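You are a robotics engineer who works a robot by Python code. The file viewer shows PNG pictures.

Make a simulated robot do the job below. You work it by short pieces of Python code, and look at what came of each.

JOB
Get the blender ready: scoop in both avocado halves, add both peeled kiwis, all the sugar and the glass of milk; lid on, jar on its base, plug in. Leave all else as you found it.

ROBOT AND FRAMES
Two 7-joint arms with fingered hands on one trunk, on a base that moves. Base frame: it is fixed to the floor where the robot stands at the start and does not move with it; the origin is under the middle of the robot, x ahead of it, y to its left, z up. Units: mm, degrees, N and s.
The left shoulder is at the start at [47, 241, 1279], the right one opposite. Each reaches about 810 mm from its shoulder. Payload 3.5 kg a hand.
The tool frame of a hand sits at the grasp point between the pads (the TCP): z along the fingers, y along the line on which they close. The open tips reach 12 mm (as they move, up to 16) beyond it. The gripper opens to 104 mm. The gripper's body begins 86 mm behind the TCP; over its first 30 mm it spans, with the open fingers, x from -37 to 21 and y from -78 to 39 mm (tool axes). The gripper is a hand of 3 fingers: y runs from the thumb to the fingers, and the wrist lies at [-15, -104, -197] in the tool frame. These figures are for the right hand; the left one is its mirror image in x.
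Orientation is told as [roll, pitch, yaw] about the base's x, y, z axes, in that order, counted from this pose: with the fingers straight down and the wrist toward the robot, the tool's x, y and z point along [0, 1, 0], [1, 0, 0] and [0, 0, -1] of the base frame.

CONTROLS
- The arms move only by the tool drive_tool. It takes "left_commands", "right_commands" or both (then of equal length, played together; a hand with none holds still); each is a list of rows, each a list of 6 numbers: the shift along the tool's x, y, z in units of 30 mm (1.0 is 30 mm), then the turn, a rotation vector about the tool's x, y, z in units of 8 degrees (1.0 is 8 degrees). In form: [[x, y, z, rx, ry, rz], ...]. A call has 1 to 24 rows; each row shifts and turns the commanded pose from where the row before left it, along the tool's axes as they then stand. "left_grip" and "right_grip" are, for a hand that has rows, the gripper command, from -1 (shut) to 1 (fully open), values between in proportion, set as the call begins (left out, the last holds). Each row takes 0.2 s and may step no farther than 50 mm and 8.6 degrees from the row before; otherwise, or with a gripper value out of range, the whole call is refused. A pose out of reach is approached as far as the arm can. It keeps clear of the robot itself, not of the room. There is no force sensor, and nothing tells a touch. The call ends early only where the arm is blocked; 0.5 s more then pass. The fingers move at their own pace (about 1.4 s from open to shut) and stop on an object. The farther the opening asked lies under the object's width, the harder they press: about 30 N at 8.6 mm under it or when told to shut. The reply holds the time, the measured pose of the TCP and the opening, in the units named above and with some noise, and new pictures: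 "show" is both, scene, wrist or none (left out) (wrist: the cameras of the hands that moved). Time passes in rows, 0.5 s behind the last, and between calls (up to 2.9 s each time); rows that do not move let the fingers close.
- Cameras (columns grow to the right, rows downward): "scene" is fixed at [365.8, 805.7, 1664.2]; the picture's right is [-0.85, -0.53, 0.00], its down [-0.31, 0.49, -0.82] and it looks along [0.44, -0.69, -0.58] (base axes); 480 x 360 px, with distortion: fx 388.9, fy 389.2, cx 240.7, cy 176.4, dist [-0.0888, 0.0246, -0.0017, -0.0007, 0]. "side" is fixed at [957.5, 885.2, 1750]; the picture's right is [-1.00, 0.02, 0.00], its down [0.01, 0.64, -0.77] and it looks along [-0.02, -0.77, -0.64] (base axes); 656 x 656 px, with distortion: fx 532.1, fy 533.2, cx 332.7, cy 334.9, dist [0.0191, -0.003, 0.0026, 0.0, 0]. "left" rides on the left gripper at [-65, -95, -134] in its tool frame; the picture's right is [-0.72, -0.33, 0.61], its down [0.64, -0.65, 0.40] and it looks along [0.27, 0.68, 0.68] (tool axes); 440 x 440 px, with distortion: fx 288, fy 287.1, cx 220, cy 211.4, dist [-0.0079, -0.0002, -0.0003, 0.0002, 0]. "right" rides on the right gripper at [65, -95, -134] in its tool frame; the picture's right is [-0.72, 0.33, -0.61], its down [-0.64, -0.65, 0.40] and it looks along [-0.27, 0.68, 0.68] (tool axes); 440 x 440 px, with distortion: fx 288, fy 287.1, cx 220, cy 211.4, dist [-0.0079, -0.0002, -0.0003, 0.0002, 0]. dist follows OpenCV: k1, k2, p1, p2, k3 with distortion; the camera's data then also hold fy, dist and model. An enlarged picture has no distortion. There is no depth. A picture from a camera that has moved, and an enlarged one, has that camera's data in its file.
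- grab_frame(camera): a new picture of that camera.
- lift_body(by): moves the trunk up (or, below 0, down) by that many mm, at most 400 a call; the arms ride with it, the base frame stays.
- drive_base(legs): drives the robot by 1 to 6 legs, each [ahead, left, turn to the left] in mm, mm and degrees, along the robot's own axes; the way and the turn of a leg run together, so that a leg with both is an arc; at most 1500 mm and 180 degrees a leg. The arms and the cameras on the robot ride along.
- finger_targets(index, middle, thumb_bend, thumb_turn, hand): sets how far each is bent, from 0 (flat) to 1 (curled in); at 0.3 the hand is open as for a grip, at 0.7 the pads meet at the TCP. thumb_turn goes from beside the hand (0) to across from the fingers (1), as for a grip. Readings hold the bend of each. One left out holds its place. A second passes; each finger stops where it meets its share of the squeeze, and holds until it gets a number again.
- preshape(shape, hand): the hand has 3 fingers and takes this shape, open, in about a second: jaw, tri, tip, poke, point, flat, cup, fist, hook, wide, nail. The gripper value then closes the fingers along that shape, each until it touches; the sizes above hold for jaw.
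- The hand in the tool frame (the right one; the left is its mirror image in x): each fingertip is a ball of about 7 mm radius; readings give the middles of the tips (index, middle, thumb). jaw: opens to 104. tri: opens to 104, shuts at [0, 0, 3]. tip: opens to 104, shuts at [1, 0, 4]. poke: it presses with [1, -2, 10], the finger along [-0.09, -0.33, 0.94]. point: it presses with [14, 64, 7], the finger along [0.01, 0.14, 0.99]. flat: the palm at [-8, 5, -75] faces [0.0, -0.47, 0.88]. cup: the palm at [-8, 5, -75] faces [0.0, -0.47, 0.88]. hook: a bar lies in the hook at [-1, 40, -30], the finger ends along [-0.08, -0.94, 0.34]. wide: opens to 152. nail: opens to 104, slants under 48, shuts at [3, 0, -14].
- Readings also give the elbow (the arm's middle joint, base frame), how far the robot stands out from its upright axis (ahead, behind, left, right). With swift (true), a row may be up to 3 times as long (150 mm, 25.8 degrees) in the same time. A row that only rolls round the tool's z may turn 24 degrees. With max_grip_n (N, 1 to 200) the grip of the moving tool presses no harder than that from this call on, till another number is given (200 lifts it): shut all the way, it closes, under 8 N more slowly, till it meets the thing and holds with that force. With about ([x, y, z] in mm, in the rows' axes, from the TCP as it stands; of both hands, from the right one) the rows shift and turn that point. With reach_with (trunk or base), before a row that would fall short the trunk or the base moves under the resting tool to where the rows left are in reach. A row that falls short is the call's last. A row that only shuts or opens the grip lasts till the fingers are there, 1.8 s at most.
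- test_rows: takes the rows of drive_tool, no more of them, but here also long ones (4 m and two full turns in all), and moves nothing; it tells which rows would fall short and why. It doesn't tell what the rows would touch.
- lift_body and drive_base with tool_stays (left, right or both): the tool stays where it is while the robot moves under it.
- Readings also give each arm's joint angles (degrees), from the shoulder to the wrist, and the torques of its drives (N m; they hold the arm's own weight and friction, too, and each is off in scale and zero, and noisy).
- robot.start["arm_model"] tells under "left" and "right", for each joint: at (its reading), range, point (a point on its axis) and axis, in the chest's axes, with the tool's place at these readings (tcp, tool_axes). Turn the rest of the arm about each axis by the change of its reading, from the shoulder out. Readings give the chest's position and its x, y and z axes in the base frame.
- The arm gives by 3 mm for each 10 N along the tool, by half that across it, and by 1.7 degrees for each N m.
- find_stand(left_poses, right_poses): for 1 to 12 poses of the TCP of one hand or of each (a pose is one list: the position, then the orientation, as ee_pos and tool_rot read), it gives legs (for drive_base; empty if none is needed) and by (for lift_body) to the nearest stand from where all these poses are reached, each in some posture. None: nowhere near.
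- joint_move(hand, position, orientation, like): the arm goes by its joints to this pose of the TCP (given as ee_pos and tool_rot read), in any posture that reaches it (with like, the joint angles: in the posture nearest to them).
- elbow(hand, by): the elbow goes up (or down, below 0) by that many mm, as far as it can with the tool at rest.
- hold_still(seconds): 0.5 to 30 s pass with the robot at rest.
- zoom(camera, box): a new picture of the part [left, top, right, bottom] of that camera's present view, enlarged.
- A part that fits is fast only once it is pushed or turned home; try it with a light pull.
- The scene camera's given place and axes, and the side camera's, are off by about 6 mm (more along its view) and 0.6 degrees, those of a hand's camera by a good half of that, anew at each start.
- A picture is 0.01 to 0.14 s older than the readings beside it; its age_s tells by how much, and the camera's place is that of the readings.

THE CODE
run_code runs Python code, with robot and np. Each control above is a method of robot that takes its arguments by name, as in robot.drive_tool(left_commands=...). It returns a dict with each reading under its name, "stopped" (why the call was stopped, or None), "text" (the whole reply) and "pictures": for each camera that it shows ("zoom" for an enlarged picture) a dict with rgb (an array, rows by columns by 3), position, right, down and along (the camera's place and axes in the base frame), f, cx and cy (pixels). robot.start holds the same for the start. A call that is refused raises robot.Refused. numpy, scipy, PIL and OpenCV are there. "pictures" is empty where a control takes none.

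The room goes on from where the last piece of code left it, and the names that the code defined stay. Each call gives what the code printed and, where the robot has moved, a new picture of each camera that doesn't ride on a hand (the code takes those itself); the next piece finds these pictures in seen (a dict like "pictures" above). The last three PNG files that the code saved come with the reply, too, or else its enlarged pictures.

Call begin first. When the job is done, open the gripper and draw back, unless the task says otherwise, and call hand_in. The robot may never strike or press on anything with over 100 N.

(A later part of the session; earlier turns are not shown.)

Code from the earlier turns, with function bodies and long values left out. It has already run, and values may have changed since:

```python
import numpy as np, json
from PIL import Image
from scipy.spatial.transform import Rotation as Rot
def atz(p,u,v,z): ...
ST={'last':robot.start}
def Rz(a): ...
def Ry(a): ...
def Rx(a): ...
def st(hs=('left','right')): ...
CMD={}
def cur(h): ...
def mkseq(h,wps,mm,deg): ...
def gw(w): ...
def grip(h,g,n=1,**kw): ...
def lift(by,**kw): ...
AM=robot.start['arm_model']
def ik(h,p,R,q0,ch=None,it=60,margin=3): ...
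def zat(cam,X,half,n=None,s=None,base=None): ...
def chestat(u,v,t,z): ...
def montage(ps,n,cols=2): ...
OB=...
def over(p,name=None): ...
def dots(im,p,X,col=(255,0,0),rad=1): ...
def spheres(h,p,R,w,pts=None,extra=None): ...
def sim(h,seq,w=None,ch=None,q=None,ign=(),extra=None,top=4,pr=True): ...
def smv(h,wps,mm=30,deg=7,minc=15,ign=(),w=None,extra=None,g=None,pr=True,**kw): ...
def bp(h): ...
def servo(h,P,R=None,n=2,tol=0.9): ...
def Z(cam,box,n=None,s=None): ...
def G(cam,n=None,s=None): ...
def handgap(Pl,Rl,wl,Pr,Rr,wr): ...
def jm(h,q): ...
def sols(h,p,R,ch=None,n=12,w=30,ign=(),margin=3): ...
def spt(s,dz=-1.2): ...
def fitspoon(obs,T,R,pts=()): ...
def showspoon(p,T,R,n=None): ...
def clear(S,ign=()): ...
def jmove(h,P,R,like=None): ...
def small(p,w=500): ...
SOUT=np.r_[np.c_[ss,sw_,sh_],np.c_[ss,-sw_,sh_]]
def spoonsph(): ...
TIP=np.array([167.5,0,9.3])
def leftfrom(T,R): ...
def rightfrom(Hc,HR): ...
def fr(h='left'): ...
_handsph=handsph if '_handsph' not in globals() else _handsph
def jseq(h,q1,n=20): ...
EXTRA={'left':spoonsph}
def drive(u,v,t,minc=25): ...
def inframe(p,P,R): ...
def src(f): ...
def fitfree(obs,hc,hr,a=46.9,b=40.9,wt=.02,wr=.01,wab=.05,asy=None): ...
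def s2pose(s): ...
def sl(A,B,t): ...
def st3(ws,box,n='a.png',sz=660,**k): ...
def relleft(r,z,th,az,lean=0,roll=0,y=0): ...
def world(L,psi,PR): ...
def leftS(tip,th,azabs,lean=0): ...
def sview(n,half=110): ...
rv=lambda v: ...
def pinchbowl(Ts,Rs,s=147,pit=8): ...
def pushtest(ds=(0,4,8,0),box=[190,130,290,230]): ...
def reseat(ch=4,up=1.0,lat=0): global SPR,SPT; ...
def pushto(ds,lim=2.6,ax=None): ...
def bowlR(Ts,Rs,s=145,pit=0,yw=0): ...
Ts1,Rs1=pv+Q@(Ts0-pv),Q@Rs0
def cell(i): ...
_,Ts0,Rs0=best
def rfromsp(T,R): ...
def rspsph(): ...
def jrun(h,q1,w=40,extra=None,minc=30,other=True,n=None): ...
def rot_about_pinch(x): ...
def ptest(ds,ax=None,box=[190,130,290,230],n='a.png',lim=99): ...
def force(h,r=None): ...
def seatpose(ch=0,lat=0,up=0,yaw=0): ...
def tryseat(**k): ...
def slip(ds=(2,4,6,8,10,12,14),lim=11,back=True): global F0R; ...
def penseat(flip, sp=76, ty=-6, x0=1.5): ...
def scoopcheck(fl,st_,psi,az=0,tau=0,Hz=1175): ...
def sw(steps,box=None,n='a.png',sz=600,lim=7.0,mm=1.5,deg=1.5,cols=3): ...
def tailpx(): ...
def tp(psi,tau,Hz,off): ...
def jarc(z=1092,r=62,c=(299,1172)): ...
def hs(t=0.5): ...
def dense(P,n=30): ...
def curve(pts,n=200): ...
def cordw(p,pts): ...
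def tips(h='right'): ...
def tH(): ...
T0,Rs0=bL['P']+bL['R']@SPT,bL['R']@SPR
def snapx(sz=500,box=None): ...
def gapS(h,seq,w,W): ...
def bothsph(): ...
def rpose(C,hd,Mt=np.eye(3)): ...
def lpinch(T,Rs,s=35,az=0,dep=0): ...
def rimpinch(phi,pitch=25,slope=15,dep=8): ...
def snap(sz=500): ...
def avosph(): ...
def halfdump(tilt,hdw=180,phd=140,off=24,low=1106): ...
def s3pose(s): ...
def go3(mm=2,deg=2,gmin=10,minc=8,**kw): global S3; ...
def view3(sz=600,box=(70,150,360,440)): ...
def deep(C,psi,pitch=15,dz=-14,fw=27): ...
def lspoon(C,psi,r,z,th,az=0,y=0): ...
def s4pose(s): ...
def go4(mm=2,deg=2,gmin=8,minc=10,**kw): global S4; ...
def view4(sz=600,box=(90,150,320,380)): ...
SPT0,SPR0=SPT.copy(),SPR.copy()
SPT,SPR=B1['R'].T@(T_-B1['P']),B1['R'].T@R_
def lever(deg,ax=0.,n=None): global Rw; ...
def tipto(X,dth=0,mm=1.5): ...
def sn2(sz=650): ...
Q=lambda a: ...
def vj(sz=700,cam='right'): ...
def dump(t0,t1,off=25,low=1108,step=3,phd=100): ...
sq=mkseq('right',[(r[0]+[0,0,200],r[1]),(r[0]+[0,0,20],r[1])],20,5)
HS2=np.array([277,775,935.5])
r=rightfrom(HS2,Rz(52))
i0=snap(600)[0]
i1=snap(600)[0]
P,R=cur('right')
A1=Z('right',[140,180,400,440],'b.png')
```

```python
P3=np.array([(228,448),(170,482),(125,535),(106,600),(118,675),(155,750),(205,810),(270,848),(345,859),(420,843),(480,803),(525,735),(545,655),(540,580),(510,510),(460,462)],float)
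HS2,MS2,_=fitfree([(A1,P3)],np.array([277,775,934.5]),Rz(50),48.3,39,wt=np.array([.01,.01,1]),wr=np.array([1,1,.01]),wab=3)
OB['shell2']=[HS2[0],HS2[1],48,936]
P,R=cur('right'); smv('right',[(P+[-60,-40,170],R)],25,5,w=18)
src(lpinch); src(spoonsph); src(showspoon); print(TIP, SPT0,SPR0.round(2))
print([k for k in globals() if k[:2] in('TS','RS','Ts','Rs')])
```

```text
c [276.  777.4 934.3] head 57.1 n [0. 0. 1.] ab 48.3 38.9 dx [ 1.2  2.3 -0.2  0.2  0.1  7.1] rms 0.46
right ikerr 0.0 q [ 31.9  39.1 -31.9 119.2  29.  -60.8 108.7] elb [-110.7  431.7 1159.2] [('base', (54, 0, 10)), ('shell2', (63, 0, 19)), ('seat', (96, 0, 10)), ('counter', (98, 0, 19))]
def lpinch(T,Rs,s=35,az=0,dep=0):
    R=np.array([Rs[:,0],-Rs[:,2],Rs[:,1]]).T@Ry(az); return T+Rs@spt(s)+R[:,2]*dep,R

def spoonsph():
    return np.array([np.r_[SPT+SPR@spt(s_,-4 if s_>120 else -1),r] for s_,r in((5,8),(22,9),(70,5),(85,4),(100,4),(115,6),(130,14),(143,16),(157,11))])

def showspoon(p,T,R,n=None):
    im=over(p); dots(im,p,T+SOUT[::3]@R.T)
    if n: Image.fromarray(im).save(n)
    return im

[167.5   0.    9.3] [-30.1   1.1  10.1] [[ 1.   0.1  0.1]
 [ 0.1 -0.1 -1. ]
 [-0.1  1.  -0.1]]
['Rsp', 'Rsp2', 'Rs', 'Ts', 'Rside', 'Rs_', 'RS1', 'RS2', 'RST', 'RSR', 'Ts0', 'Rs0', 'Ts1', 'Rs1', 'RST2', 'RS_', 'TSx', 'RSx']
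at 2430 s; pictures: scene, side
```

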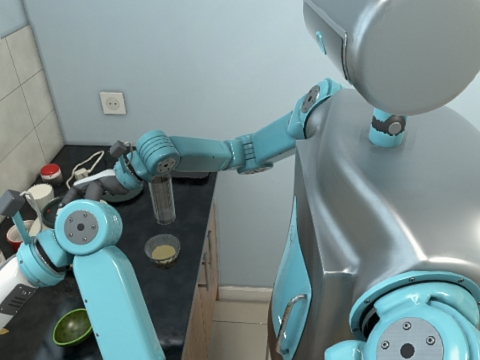

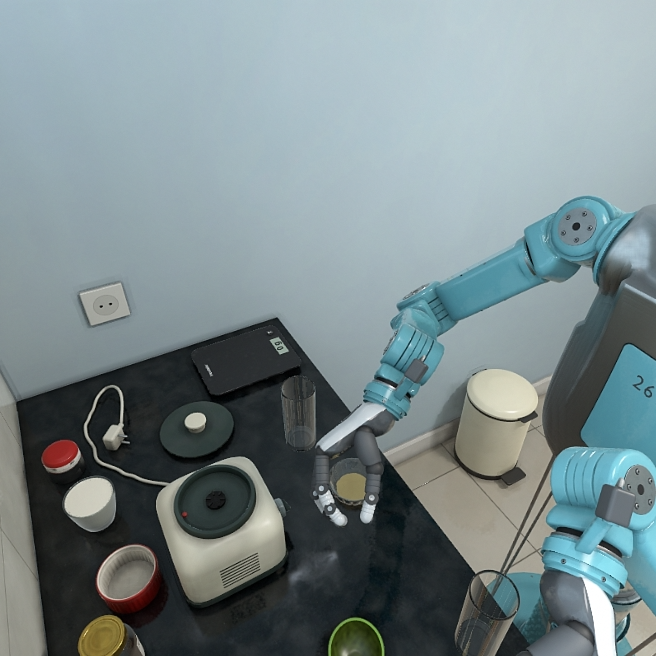

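```python
print(Ts0,Rs0.round(2),Ts1,Rs1.round(2)); print([ (s,spt(s).round(1).tolist()) for s in (0,30,60,90,120,143,167)])
def spoonlay(roll,dz=0,head=-83.3):
    Rs_=Rz(head)@Rx(-roll); T=np.array([534,828,0.]); 
    X=SOUT@Rs_.T; T[2]=901-X[:,2].min()+dz
    return T,Rs_
for roll in (45,55):
    T,Rs_=spoonlay(roll); P,R=leftfrom(T,Rs_); S=spheres('left',P,R,0,None) if False else None
    print(roll,T,P,R[:,2].round(2),R[:,1].round(2))
    for b in ((-295,800,-60,1262),(-295,900,-50,1262),(-285,850,-40,1262),(-275,800,-25,1262)):
        s=sols('left',P,R,chestat(*b),n=10,w=0); print(' ',b,[(x[0],x[1],x[2].round().astype(int).tolist()) for x in s[:1]+s[-1:]])
```

```text
[ 269.6 1489.   961.4] [[ 0.   1.  -0.1]
 [ 0.2 -0.1 -1. ]
 [-1.   0.  -0.2]] [ 264.5 1491.7  964.8] [[-0.2 -0.6 -0.8]
 [-0.9 -0.1  0.4]
 [-0.3  0.8 -0.6]]
[(0, [0.0, 0.0, -0.2]), (30, [30.0, 0.0, 2.6]), (60, [60.0, 0.0, 9.9]), (90, [90.0, 0.0, 14.7]), (120, [120.0, 0.0, 8.7]), (143, [143.0, 0.0, 8.6]), (167, [167.0, 0.0, 8.8])]
45 [534.  828.  906.8] [538.4 795.1 914.2] [ 0.6  0.2 -0.8] [-0.7 -0.3 -0.6]
  (-295, 800, -60, 1262) []
  (-295, 900, -50, 1262) []
  (-285, 850, -40, 1262) []
  (-275, 800, -25, 1262) []
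55 [534.  828.  909.6] [539.6 795.2 916.8] [ 0.4  0.1 -0.9] [-0.8 -0.3 -0.5]
  (-295, 800, -60, 1262) []
  (-295, 900, -50, 1262) []
  (-285, 850, -40, 1262) []
  (-275, 800, -25, 1262) []
at 2430 s; pictures: none, as the robot has not moved
```

```python
print(np.array(AM['left']['range']).tolist()); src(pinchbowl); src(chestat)
q0=np.array(ST['last']['left_joint angles'])
for roll in (25,35,45):
  for head in (-83.3,-95,-70):
    T,Rs_=spoonlay(roll,head=head); P,R=leftfrom(T,Rs_); out=[]
    for b in ((-275,800,-60,1262),(-275,700,-75,1262),(-275,700,-45,1262),(-275,950,-60,1262),(-275,750,-60,1220)):
        q,e,ea,_=ik('left',P,R,[70,10,-70,30,150,90,0],chestat(*b)); out.append((round(e+3*ea),round(jm('left',q))))
    print(roll,head,out,q.round())
```

```text
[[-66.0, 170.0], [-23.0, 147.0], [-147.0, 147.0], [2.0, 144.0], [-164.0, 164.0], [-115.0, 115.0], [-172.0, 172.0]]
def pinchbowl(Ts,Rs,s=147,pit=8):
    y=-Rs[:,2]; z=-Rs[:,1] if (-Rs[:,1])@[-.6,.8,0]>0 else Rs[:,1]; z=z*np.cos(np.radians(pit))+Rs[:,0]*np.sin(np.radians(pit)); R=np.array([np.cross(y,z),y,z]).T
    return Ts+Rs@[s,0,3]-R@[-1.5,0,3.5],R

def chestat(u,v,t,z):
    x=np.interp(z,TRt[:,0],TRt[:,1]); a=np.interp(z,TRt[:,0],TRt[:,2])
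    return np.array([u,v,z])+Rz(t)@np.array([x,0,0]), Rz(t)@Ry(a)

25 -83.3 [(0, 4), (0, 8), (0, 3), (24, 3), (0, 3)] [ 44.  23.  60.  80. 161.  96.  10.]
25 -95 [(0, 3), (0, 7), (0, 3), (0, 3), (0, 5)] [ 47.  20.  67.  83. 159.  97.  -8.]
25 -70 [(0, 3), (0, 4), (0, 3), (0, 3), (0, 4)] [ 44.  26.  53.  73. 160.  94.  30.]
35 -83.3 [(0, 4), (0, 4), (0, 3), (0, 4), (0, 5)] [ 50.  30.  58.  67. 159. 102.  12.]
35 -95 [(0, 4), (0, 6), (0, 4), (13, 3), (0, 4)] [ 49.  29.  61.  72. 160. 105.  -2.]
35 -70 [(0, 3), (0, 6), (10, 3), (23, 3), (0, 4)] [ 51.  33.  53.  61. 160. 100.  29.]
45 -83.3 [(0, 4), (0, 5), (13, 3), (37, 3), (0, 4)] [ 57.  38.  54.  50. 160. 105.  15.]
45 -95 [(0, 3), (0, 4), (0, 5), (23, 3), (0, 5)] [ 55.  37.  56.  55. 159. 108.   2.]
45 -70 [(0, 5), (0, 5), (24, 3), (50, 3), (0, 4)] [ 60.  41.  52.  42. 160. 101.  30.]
at 2430 s; pictures: none, as the robot has not moved
```

```python
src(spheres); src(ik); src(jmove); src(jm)
def spoonlay(roll,pit=0,dz=0,head=-83.3):
    Rs_=Rz(head)@Ry(pit)@Rx(-roll); T=np.array([544,742.5,0.])-Rz(head)@[85,0,0]
    X=SOUT@Rs_.T; T[2]=901-min(X[:,2].min(),(Rs_@[143,0,-1])[2])+dz
    return T,Rs_
res=[]
for roll in (25,35,45):
 for pit in (3,10):
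  for head in (-83.3,-97):
    T,Rs_=spoonlay(roll,pit,head=head); P,R=leftfrom(T,Rs_); S=_handsph('left',0); low=((P+S[:,:3]@R.T)[:,2]-S[:,3]).min()-901
    for b in ((-270,800,-60,1262),(-275,700,-75,1262),(-280,600,-75,1230),(-275,700,-60,1200)):
        for q0 in ([70,10,-70,30,150,90,0],[40,20,30,70,-30,-90,150],[40,20,30,70,-30,-90,-150],[60,30,-100,60,-130,90,0]):
            q,e,ea,pts=ik('left',P,R,q0,chestat(*b))
            if e+ea<1: res.append((round(jm('left',q)),round(min(v[0] for v in clear(spheres('left',P,R,0,pts)[41:]).values())),roll,pit,head,round(low),b,q.round().astype(int).tolist()))
for r_ in sorted(res,reverse=True)[:25]: print(r_)
```

```text
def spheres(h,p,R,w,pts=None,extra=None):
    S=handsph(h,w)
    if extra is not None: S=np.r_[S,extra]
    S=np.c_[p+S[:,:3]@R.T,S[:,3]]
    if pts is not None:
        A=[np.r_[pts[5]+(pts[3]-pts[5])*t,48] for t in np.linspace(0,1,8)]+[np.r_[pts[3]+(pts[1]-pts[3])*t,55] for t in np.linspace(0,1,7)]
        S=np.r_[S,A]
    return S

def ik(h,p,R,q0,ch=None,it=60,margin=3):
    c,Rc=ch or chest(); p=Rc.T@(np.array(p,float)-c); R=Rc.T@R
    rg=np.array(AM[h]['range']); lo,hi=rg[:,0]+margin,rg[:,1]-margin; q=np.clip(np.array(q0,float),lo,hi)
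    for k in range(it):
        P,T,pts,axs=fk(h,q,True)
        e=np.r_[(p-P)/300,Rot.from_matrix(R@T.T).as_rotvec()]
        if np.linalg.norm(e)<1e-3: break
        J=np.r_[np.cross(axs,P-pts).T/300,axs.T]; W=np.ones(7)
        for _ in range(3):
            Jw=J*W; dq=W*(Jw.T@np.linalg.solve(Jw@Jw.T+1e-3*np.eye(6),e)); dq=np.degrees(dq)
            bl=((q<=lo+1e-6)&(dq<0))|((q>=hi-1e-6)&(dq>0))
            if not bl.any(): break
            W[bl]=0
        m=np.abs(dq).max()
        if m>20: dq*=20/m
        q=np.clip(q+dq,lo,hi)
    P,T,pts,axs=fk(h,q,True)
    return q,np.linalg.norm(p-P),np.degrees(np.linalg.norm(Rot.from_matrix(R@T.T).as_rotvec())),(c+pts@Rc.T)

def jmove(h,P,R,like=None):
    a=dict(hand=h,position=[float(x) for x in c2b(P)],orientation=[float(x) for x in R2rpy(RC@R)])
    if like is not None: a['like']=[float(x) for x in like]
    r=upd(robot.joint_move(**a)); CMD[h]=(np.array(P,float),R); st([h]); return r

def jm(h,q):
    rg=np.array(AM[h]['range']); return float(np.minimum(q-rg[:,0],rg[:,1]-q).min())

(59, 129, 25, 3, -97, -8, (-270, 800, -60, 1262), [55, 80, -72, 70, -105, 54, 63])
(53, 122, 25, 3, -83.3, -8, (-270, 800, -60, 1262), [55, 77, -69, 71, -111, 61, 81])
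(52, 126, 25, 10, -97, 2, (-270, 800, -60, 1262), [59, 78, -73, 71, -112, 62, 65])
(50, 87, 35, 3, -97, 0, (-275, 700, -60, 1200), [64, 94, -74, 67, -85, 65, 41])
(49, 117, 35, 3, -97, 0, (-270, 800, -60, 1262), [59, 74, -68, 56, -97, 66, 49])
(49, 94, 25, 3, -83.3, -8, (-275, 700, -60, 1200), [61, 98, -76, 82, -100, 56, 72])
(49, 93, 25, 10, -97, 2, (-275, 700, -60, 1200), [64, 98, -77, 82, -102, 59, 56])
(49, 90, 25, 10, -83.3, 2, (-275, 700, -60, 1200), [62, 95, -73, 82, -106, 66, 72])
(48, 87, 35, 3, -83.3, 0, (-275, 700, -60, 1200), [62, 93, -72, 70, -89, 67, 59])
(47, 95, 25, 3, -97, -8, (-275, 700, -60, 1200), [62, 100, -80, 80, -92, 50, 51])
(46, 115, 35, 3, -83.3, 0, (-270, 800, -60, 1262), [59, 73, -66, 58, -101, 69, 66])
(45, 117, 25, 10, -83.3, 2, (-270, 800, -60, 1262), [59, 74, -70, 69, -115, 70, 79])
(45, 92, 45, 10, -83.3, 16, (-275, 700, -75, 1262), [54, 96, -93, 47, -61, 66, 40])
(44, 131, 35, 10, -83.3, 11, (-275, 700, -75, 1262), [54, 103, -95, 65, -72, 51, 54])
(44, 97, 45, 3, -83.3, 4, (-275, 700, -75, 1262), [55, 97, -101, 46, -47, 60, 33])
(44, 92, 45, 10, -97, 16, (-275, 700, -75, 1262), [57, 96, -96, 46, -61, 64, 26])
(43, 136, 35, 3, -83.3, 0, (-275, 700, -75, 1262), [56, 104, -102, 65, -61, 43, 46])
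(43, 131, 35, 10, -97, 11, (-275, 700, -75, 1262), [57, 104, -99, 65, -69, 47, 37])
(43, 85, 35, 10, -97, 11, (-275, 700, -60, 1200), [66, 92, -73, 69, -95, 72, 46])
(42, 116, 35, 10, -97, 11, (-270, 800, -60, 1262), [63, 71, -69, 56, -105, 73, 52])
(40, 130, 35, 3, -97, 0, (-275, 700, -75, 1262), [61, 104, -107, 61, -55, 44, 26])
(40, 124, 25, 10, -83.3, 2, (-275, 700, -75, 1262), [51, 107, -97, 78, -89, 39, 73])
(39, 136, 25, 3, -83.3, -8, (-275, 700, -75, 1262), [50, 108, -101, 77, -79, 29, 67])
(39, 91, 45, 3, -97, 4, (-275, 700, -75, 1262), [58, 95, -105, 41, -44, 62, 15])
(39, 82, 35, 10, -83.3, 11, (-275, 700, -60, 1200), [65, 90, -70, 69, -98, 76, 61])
at 2430 s; pictures: none, as the robot has not moved
```

```python
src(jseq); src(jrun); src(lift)
drive(-283,800,-60); st()
T,Rs_=spoonlay(38,6); PL,RL=leftfrom(T,Rs_)
q,e,ea,pts=ik('left',PL+[-120,0,380],RL,[59,73,-66,58,-101,69,66]); print(q.round(),e,ea)
```

```text
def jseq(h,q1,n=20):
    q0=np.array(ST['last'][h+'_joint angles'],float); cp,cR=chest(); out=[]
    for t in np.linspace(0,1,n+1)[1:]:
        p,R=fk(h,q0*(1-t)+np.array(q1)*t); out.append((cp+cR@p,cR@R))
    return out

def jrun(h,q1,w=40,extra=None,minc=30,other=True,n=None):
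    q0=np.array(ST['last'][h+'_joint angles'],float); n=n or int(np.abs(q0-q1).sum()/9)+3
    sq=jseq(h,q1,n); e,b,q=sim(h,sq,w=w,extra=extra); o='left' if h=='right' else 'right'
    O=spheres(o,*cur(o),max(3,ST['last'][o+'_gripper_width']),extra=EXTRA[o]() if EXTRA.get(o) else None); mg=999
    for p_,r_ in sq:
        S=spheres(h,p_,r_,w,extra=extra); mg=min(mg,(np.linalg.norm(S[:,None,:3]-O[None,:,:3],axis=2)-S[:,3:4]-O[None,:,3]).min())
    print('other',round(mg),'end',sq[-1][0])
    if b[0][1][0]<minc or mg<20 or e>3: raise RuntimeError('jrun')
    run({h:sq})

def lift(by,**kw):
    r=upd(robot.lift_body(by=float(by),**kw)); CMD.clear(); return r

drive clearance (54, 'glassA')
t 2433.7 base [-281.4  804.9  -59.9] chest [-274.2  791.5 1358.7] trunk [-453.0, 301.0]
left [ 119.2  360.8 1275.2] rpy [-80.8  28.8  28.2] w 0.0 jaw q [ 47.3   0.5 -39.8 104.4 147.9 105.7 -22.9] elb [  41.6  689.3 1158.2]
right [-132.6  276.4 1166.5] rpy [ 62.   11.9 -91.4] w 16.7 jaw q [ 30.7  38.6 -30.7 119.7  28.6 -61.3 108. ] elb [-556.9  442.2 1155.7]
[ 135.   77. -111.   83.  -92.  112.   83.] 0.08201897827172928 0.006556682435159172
at 2434 s; pictures: scene, side
```

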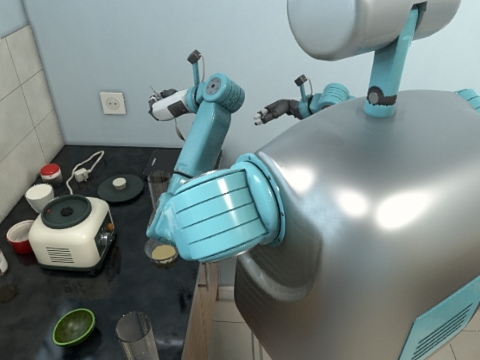

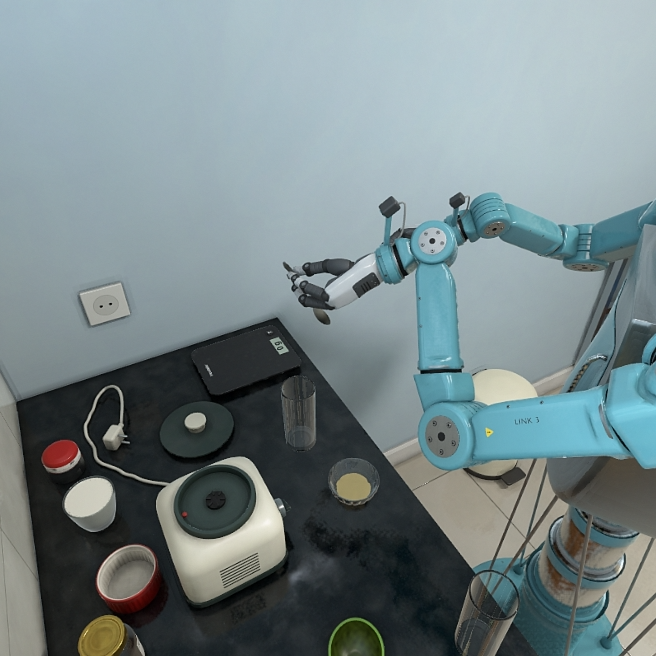

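```python
q1,e,ea,pts=ik('left',PL+[-110,0,260],RL,[80,73,-80,70,-101,80,66]); print(q1.round(),e,ea)
q0=np.array(ST['last']['left_joint angles']); sq=jseq('left',q1,40)
for p,R in sq[::4]: print(p.round(),(p+R@(SPT+SPR@TIP)).round())
sim('left',sq,w=0,extra=spoonsph())
```

```text
[ 87.  83. -77.  89. -98.  98.  84.] 0.0013750907232331256 0.0002285105851568594
[ 146.  374. 1297.] [ 108.  369. 1168.]
[ 203.  448. 1396.] [ 227.  400. 1273.]
[ 189.  531. 1482.] [ 276.  465. 1405.]
[ 122.  598. 1522.] [ 242.  538. 1519.]
[  43.  631. 1501.] [ 148.  590. 1574.]
[  -4.  632. 1428.] [  46.  601. 1549.]
[  10.  617. 1330.] [  -8.  574. 1457.]
[  87.  612. 1239.] [  26.  538. 1333.]
[ 209.  640. 1181.] [ 148.  529. 1225.]
[ 342.  712. 1166.] [ 320.  580. 1168.]
left ikerr 0.0 q [104.1  83.6 -96.1  88.6 -96.3  96.2  84.2] elb [ 230.7  991.6 1367.7] [('glassB', (103, 0, 49)), ('glassA', (115, 3, 58)), ('seat', (116, 36, 48)), ('base', (137, 37, 48))]
at 2434 s; pictures: none, as the robot has not moved
```

```python
EXTRA['left']=spoonsph
jrun('left',q1,w=0,extra=spoonsph(),n=66); st(['left']); fr('left')
b=G('left',s=2); im=showspoon(b,b['P']+b['R']@SPT,b['R']@SPR); T,Rs_=spoonlay(0); dots(im,b,T+SOUT[::3]@Rs_.T,(0,255,255),2); Image.fromarray(im).save('a.png')
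```

```text
left ikerr 0.0 q [103.8  83.6 -95.8  88.6 -96.4  96.2  84.2] elb [ 230.7  991.6 1367.6] [('glassB', (98, 0, 49)), ('glassA', (115, 5, 58)), ('seat', (116, 61, 48)), ('base', (137, 61, 48))]
other 159 end [ 427.6  793.3 1182.7]
t 2448.1 base [-281.4  804.9  -59.9] chest [-275.6  791.9 1359.8] trunk [-453.0, 301.0]
left [ 426.7  792.  1183.1] rpy [  -1.4   44.2 -160.7] w 0.0 jaw q [ 84.9  83.2 -74.8  88.3 -98.5  98.3  83.9] elb [ 231.9  988.9 1360.1]
0.0 [[-5.4, 6.2, 5.6], [10.2, 5.0, 1.6], [-0.1, -3.7, 2.8]] [0.69, 0.71, 0.7, 1.0]
at 2448 s; pictures: scene, side, a.png
```

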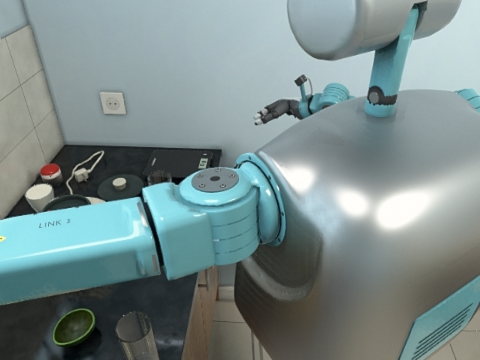

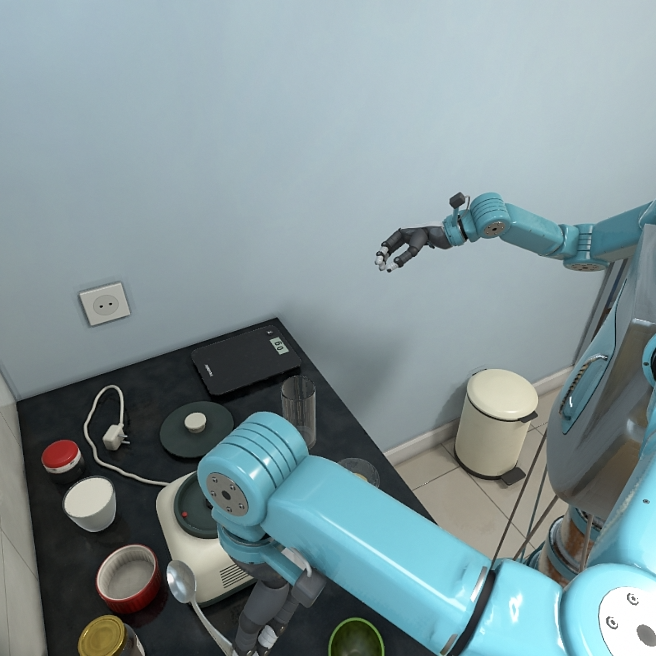

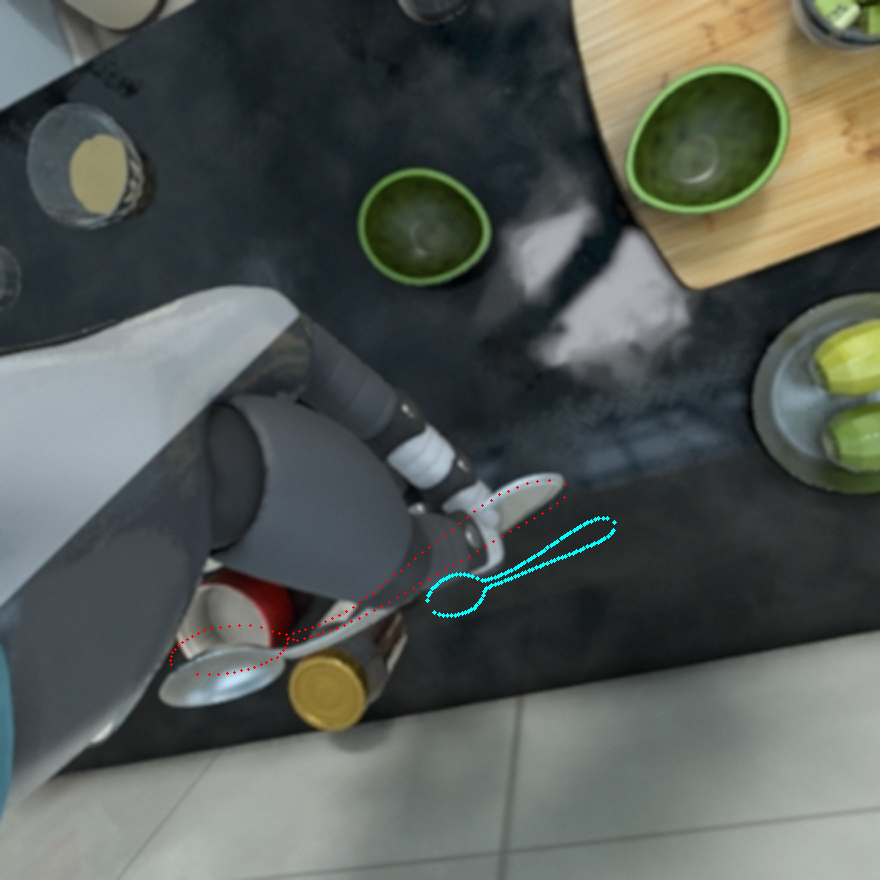

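```python
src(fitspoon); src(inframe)
PL1=Z('left',[70,190,300,420],'a.png'); PS1=Z('side',[150,536,270,656],'b.png')
```

```text
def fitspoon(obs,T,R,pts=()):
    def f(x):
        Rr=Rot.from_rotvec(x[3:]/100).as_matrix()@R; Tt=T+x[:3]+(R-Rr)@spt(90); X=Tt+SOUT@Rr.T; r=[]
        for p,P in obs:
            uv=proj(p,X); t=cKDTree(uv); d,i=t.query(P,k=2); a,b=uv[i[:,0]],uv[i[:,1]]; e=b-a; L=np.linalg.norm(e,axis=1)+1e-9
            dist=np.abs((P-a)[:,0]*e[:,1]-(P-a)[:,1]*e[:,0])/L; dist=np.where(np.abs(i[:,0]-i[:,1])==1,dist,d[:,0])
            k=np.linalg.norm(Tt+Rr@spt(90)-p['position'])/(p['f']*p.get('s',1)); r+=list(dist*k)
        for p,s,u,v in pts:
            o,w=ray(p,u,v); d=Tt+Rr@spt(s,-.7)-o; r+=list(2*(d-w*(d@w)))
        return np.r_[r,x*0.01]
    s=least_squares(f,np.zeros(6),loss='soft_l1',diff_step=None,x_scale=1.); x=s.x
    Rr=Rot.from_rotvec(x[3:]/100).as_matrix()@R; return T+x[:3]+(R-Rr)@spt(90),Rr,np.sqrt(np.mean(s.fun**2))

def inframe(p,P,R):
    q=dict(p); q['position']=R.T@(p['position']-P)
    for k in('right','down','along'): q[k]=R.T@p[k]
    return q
at 2448 s; pictures: a.png, b.png
```

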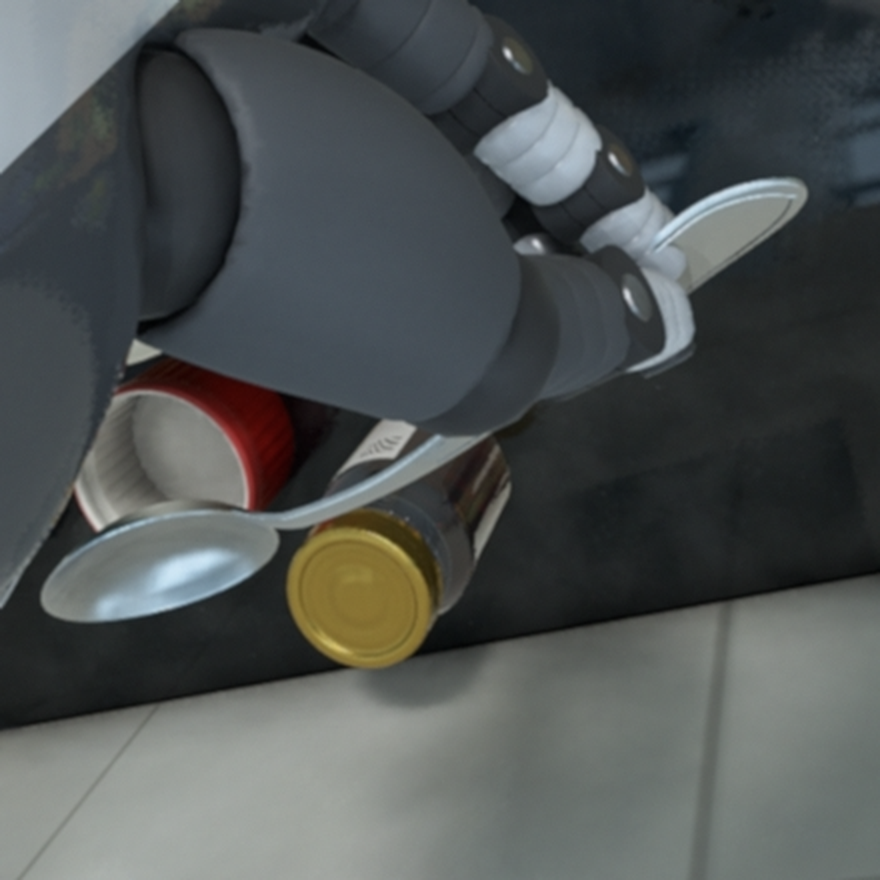

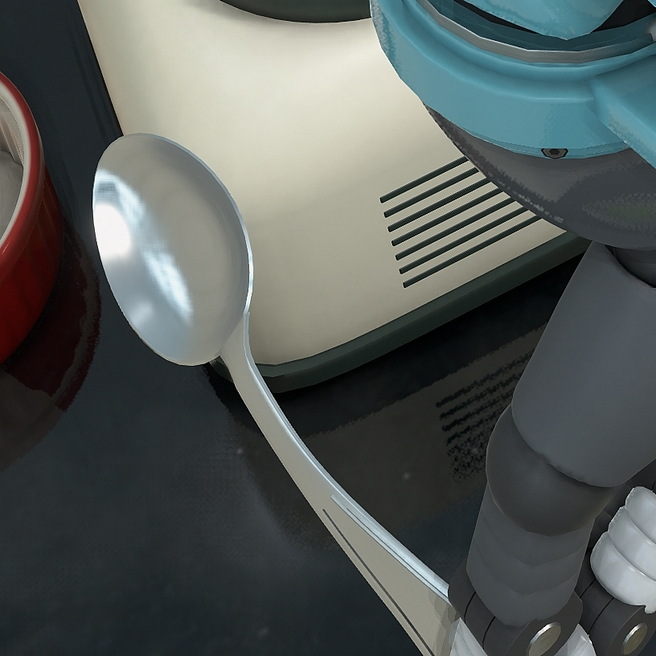

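```python
PTl=np.array([(42,598),(60,618),(110,620),(180,604),(245,575),(275,545),(60,565),(110,535),(180,514),(245,513),(300,527),(380,498),(440,465),(320,502),(400,460),(660,232),(710,196),(770,179),(790,215),(740,252),(700,285)],float)
PTs=np.array([(118,137),(98,170),(93,220),(108,285),(145,343),(190,365),(160,138),(205,165),(240,215),(253,280),(222,360),(260,430),(320,520),(400,625),(252,360),(290,425),(360,510),(440,585)],float)
obs=[(inframe(PS1,PL1['P'],PL1['R']),PTs),(inframe(PL1,PL1['P'],PL1['R']),PTl)]
T_,R_,e=fitspoon(obs,SPT,SPR,pts=[(obs[1][0],0,806,188)]); print(e,T_,R_.round(2).tolist(),T_+R_@TIP,'old',SPT,SPT+SPR@TIP); SPT,SPR=T_,R_
def hlow(h,P,R,w): S=_handsph(h,w); return ((P+S[:,:3]@R.T)[:,2]-S[:,3]).min()-901
for roll in (20,28,35):
    T,Rs_=spoonlay(roll,5); T=T+[-4,10,0]; P,R=leftfrom(T,Rs_); print(roll,P.round(),R[:,2].round(2),hlow('left',P,R,0).round(),hlow('left',P,R,10).round(),T[2].round(),ik('left',P,R,ST['last']['left_joint angles'],chestat(-281,805,-60,1262))[:3])
```

```text
0.40306072650688113 [-32.5   1.   10.8] [[0.98, 0.15, 0.12], [0.13, -0.08, -0.99], [-0.14, 0.99, -0.1]] [133.1  13.8 -12.7] old [-32.7  -2.8   9.1] [131.5  26.4  -9.5]
20 [531. 803. 919.] [ 0.9  0.3 -0.4] -13.0 -15.0 914.0 (array([  68.1,   75.7,  -88.1,   73.4, -121. ,   61.8,   88.6]), np.float64(0.004034363709179477), np.float64(0.00045068210545095455))
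28 [532. 803. 919.] [ 0.8  0.3 -0.5] -7.0 -8.0 914.0 (array([  69.7,   73.7,  -85.9,   65.5, -110.1,   65. ,   76.9]), np.float64(0.0025126264835695147), np.float64(0.00026798433063762847))
35 [533. 803. 921.] [ 0.7  0.3 -0.6] 0.0 -2.0 915.0 (array([  71.1,   70.6,  -84.1,   56.1, -102. ,   69.5,   66.7]), np.float64(0.004902049803615191), np.float64(0.0004864961303740694))
at 2448 s; pictures: none, as the robot has not moved
```

```python
lift(-95); st()
T,Rs_=spoonlay(40,6); T=T+[-4,10,0]; PL,RL=leftfrom(T,Rs_); print(PL,hlow('left',PL,RL,0))
smv('left',[(PL+[-20,10,110],RL),(PL+[0,0,30],RL)],15,4,w=0,extra=spoonsph(),minc=8); servo('left',PL+[0,0,30],n=1)
def vs(sz=600):
    b=Z('left',[50,170,310,430]); im=showspoon(b,b['P']+b['R']@SPT,b['R']@SPR); T,Rs_=spoonlay(0); dots(im,b,T+SOUT[::3]@Rs_.T,(0,255,255),2); return small(im,sz)
i0=vs(); P,R=cur('left'); smv('left',[(P+[0,0,-20],R),(P+[0,0,-29],R)],4,3,w=0,minc=0); print(bp('left')[0]-PL); montage([i0,vs()],'a.png')
```

```text
t 2449.8 base [-281.4  804.9  -59.9] chest [-268.7  776.6 1264.8] trunk [-358.0, 396.0]
left [ 426.6  791.9 1088.8] rpy [  -1.3   44.3 -160.7] w 0.0 jaw q [ 61.4  85.7 -46.5  92.3 -99.4 100.4  84.1] elb [ 232.1  994.1 1253.7]
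right [-132.6  276.4 1073.6] rpy [ 62.   11.8 -91.4] w 16.7 jaw q [ 23.   21.9 -13.6 123.9  25.9 -72.2  89.7] elb [-499.2  486.8 1001.5]
[533.4 803.1 924.2] 6.117535033260424
left ikerr 0.0 q [  61.    64.2  -51.9   46.6 -115.7   85.4   56. ] elb [ 243.7  894.9 1193.6] [('counter', (22, 12, 48)), ('honey', (39, 12, 49)), ('back', (85, 12, 48)), ('base', (95, 0, 49))]
at [533.2 803.1 954. ] err [-0.2  0.  -0.2]
left ikerr 0.2 q [  59.    61.9  -51.8   42.8 -115.9   81.8   54.9] elb [ 241.5  886.2 1182.4] [('counter', (9, 7, 16)), ('glassA', (93, 7, 50)), ('back', (110, 7, 32)), ('honey', (121, 7, 36))]
[ 0.3 -0.3  1.6]
at 2455 s; pictures: scene, side, a.png
```

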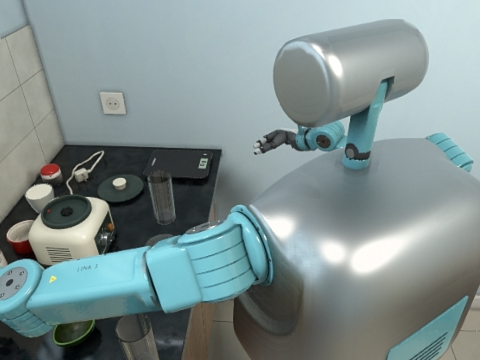

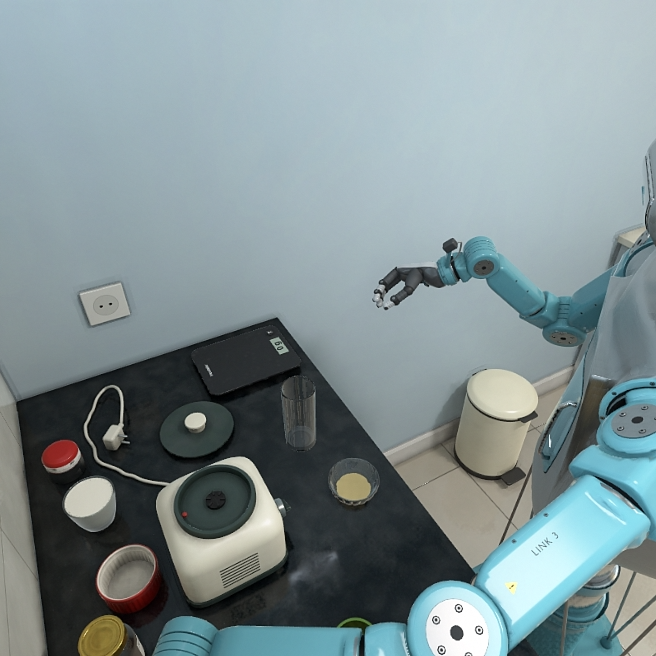

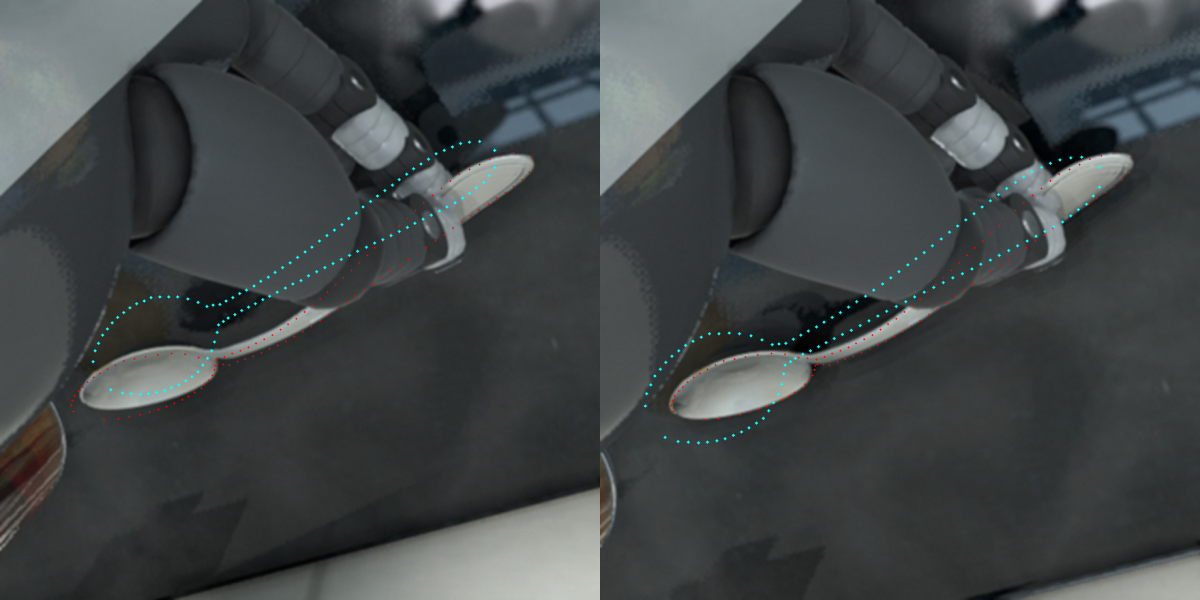

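```python
P,R=cur('left'); smv('left',[(P+[0,0,-4],R)],2,3,w=0,minc=0,pr=False)
grip('left',gw(10),4); fr('left'); i0=vs(); EXTRA.pop('left',None)
P,R=cur('left'); R2=Rot.from_rotvec(Rs_[:,0]*np.radians(-15)).as_matrix()@R; print(R[:,2],R2[:,2])
smv('left',[(P+[-10,-1,0],R2),(P+[-25,-3,2],R2)],3,3,w=10,minc=0); i1=vs(); montage([i0,i1],'a.png')
```

```text
9.5 [[-5.9, 11.6, 4.6], [10.8, 11.4, 3.6], [0.8, -12.3, 3.3]] [0.65, 0.66, 0.66, 1.0]
[ 0.7  0.3 -0.7] [ 0.5  0.3 -0.8]
left ikerr 27.1 q [  75.2   45.9  -13.4    5.  -157.4   89.8   31.8] elb [ 238.9  804.1 1217.2] [('counter', (2, 0, 19)), ('back', (79, 4, 38)), ('glassA', (92, 0, 50)), ('honey', (117, 4, 36))]
  dev left [17.2  4.3 -1.1] 6.0
clock: 2459.4
left_ee_pos: [1116.6, 742.5, 923.8]
left_tool_rot: [-9.9, 36.7, -137.1]
left_gripper_width: 10.7
left_shape: jaw
left_bend: [0.65, 0.62, 0.66, 1.0]
left_fingertips: [[-5.9, 11.6, 4.6], [10.9, 17.2, 4.8], [0.8, -12.3, 3.3]]
left_joint angles: [70.7, 51.9, -53.0, 16.6, -117.0, 85.7, 39.6]
left_joint torques: [9.64, 4.99, 1.08, 1.01, -0.13, 0.16, -0.02]
left_elbow: [861.3, 611.9, 1192.2]
left hand out of reach, approached as far as the arm can: row 4 (row 4: the arm is stretched; short by 1.0 mm and 3.0 degrees)
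right_ee_pos: [827.8, -50.4, 1072.1]
right_tool_rot: [62.0, 11.9, -60.1]
right_gripper_width: 16.7
right_shape: jaw
right_bend: [0.63, 0.63, 0.64, 1.0]
right_fingertips: [[6.3, 16.1, 3.5], [-11.2, 15.0, 3.6], [-0.1, -16.6, 3.0]]
right_joint angles: [22.9, 22.0, -13.6, 123.8, 25.9, -72.0, 89.7]
right_joint torques: [7.7, 1.89, 3.39, 2.63, -0.16, 0.77, -0.1]
right_elbow: [404.9, -60.9, 1000.8]
left joints allow a turn about the tool's z of: [0.0, -80.0]
trunk travel left (down, up): [-358.0, 396.0]
robot x, y, heading: [426.4, 323.6, -28.6]
stands out: [565.0, 240.0, 723.0, 413.0]
chest position: [452.2, 305.8, 1264.7]
chest axes: [[0.8755, -0.4755, -0.0855], [0.4773, 0.8788, 0.0002], [0.0751, -0.041, 0.9963]]
Traceback (most recent call last):
  File "code554", line 4, in <module>
    smv('left',[(P+[-10,-1,0],R2),(P+[-25,-3,2],R2)],3,3,w=10,minc=0); i1=vs(); montage([i0,i1],'a.png')
    ~~~^^^^^^^^^^^^^^^^^^^^^^^^^^^^^^^^^^^^^^^^^^^^^^^^^^^^^^^^^^^^^^
  File "code28", line 8, in smv
    return run({h:seq},{h:g},**kw)
  File "code22", line 22, in run
    if bad: print(r['text']); raise RuntimeError('stopped')
                              ^^^^^^^^^^^^^^^^^^^^^^^^^^^^^
RuntimeError: stopped
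at 2459 s; pictures: scene, side, 4340_zoom.png
```

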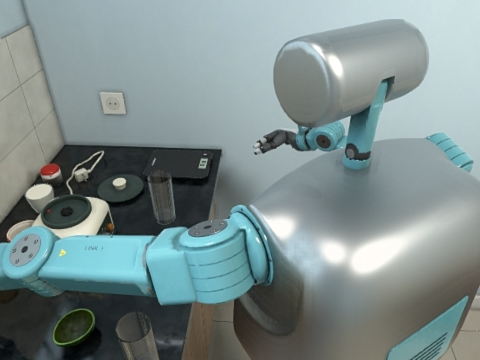

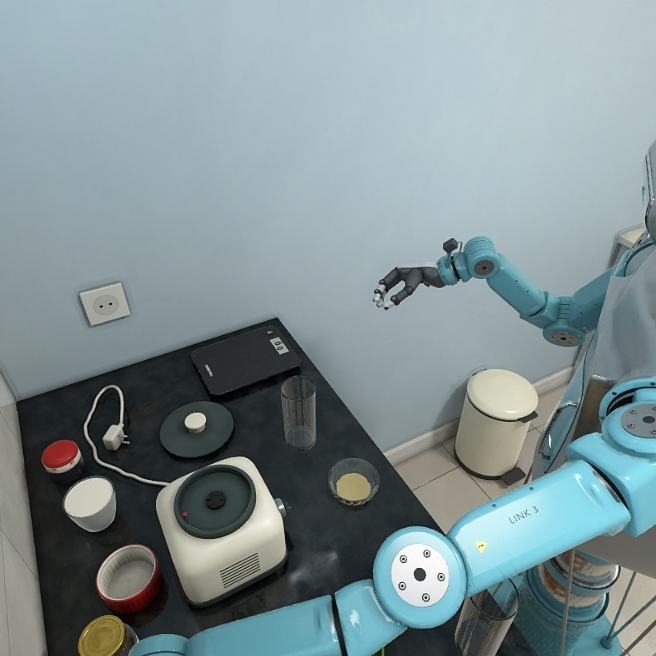

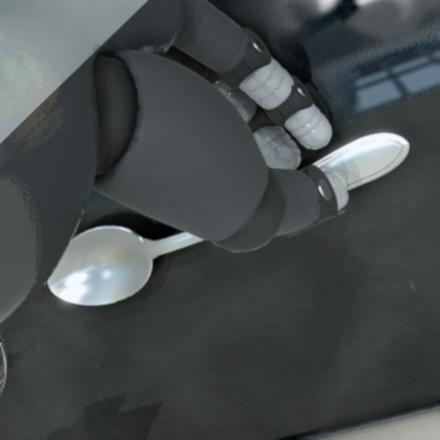

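```python
CMD.pop('left',None); P,R=cur('left'); smv('left',[(P+[-8,0,15],RL),(P+[-40,0,70],RL)],6,3,w=10,minc=-5); fr('left')
b=G('left',s=2); im=over(b); T,Rs_=spoonlay(0); dots(im,b,T+SOUT[::3]@Rs_.T,(0,255,255),2); Image.fromarray(im).save('a.png'); SPL=b
```

```text
left ikerr 0.2 q [  54.    75.7  -48.5   71.8 -109.8   91.2   69.7] elb [ 239.9  951.2 1215.1] [('counter', (9, 0, 19)), ('glassA', (95, 0, 50)), ('shell2', (109, 9, 10)), ('back', (114, 0, 38))]
9.6 [[-5.9, 11.6, 4.6], [11.3, 12.1, 4.3], [0.8, -12.3, 3.3]] [0.65, 0.66, 0.66, 1.0]
at 2463 s; pictures: scene, side, a.png
```

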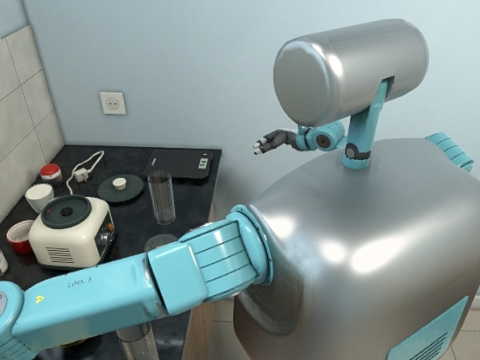

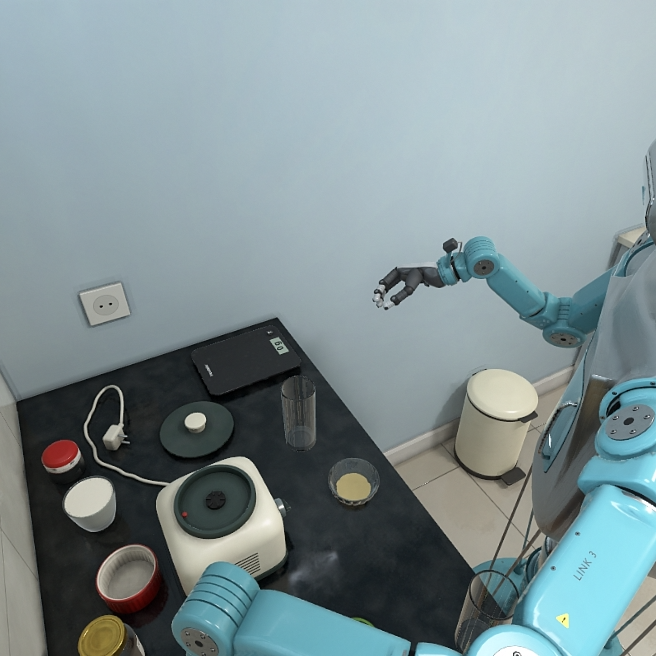

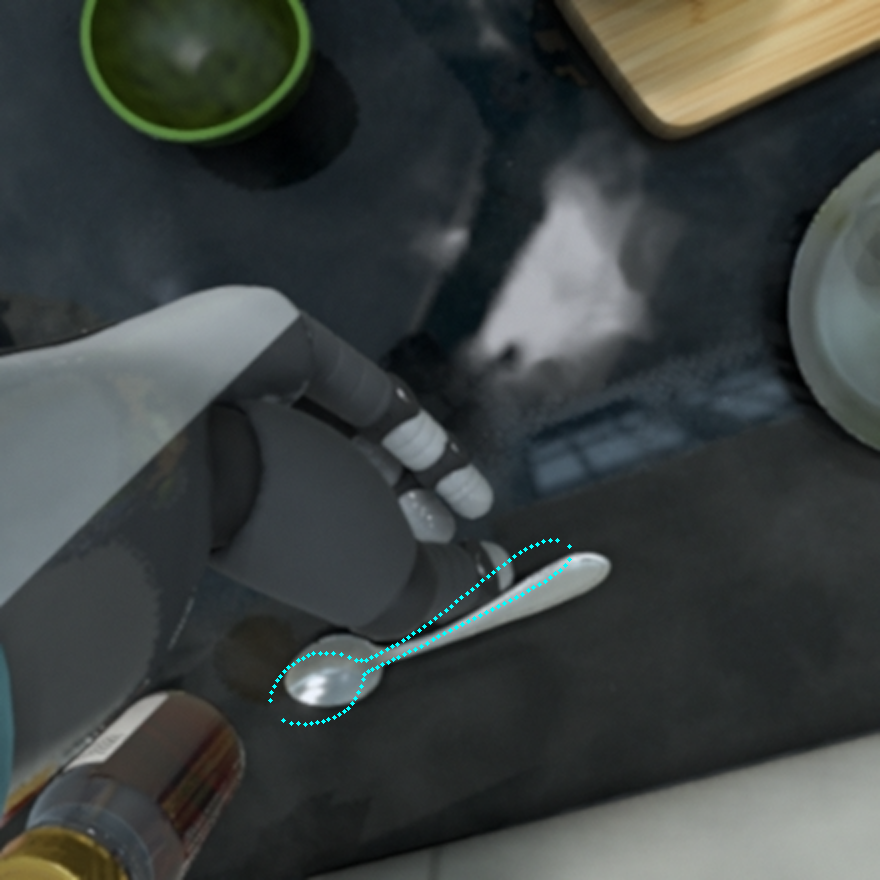

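```python
print(atz(b,610,565,903),atz(b,287,690,908)); OB['spoon']=[548,755,15,918]
P,R=cur('left'); smv('left',[(P+[-20,40,60],R),(np.array([470,900,1060]),R)],20,4,w=10)
K1=zat('left',[497,1013,928],70,'a.png')
smv('left',[(np.array([400,930,1070]),R)],20,4,w=10); K2=zat('left',[497,1013,928],70,'b.png'); print(K1['position'],K2['position'])
```

```text
[549.2 840.5 903. ] [547.2 670.9 908. ]
left ikerr 0.0 q [ 39.8  99.2 -43.   84.7 -92.4  85.   66.5] elb [ 210.  1030.8 1299.2] [('counter', (88, 0, 16)), ('spoon', (98, 0, 19)), ('kiwis', (108, 6, 9)), ('shell2', (117, 0, 11))]
left ikerr 0.0 q [ 42.8 116.1 -55.7 105.6 -84.2  74.3  73.6] elb [ 164.4 1070.  1361.6] [('shell1', (103, 3, 14)), ('kiwis', (110, 0, 9)), ('board15', (131, 2, 16)), ('board10', (135, 3, 16))]
[ 425.3  934.5 1231.7] [ 354.2  962.9 1240.5]
at 2466 s; pictures: scene, side, a.png, b.png
```

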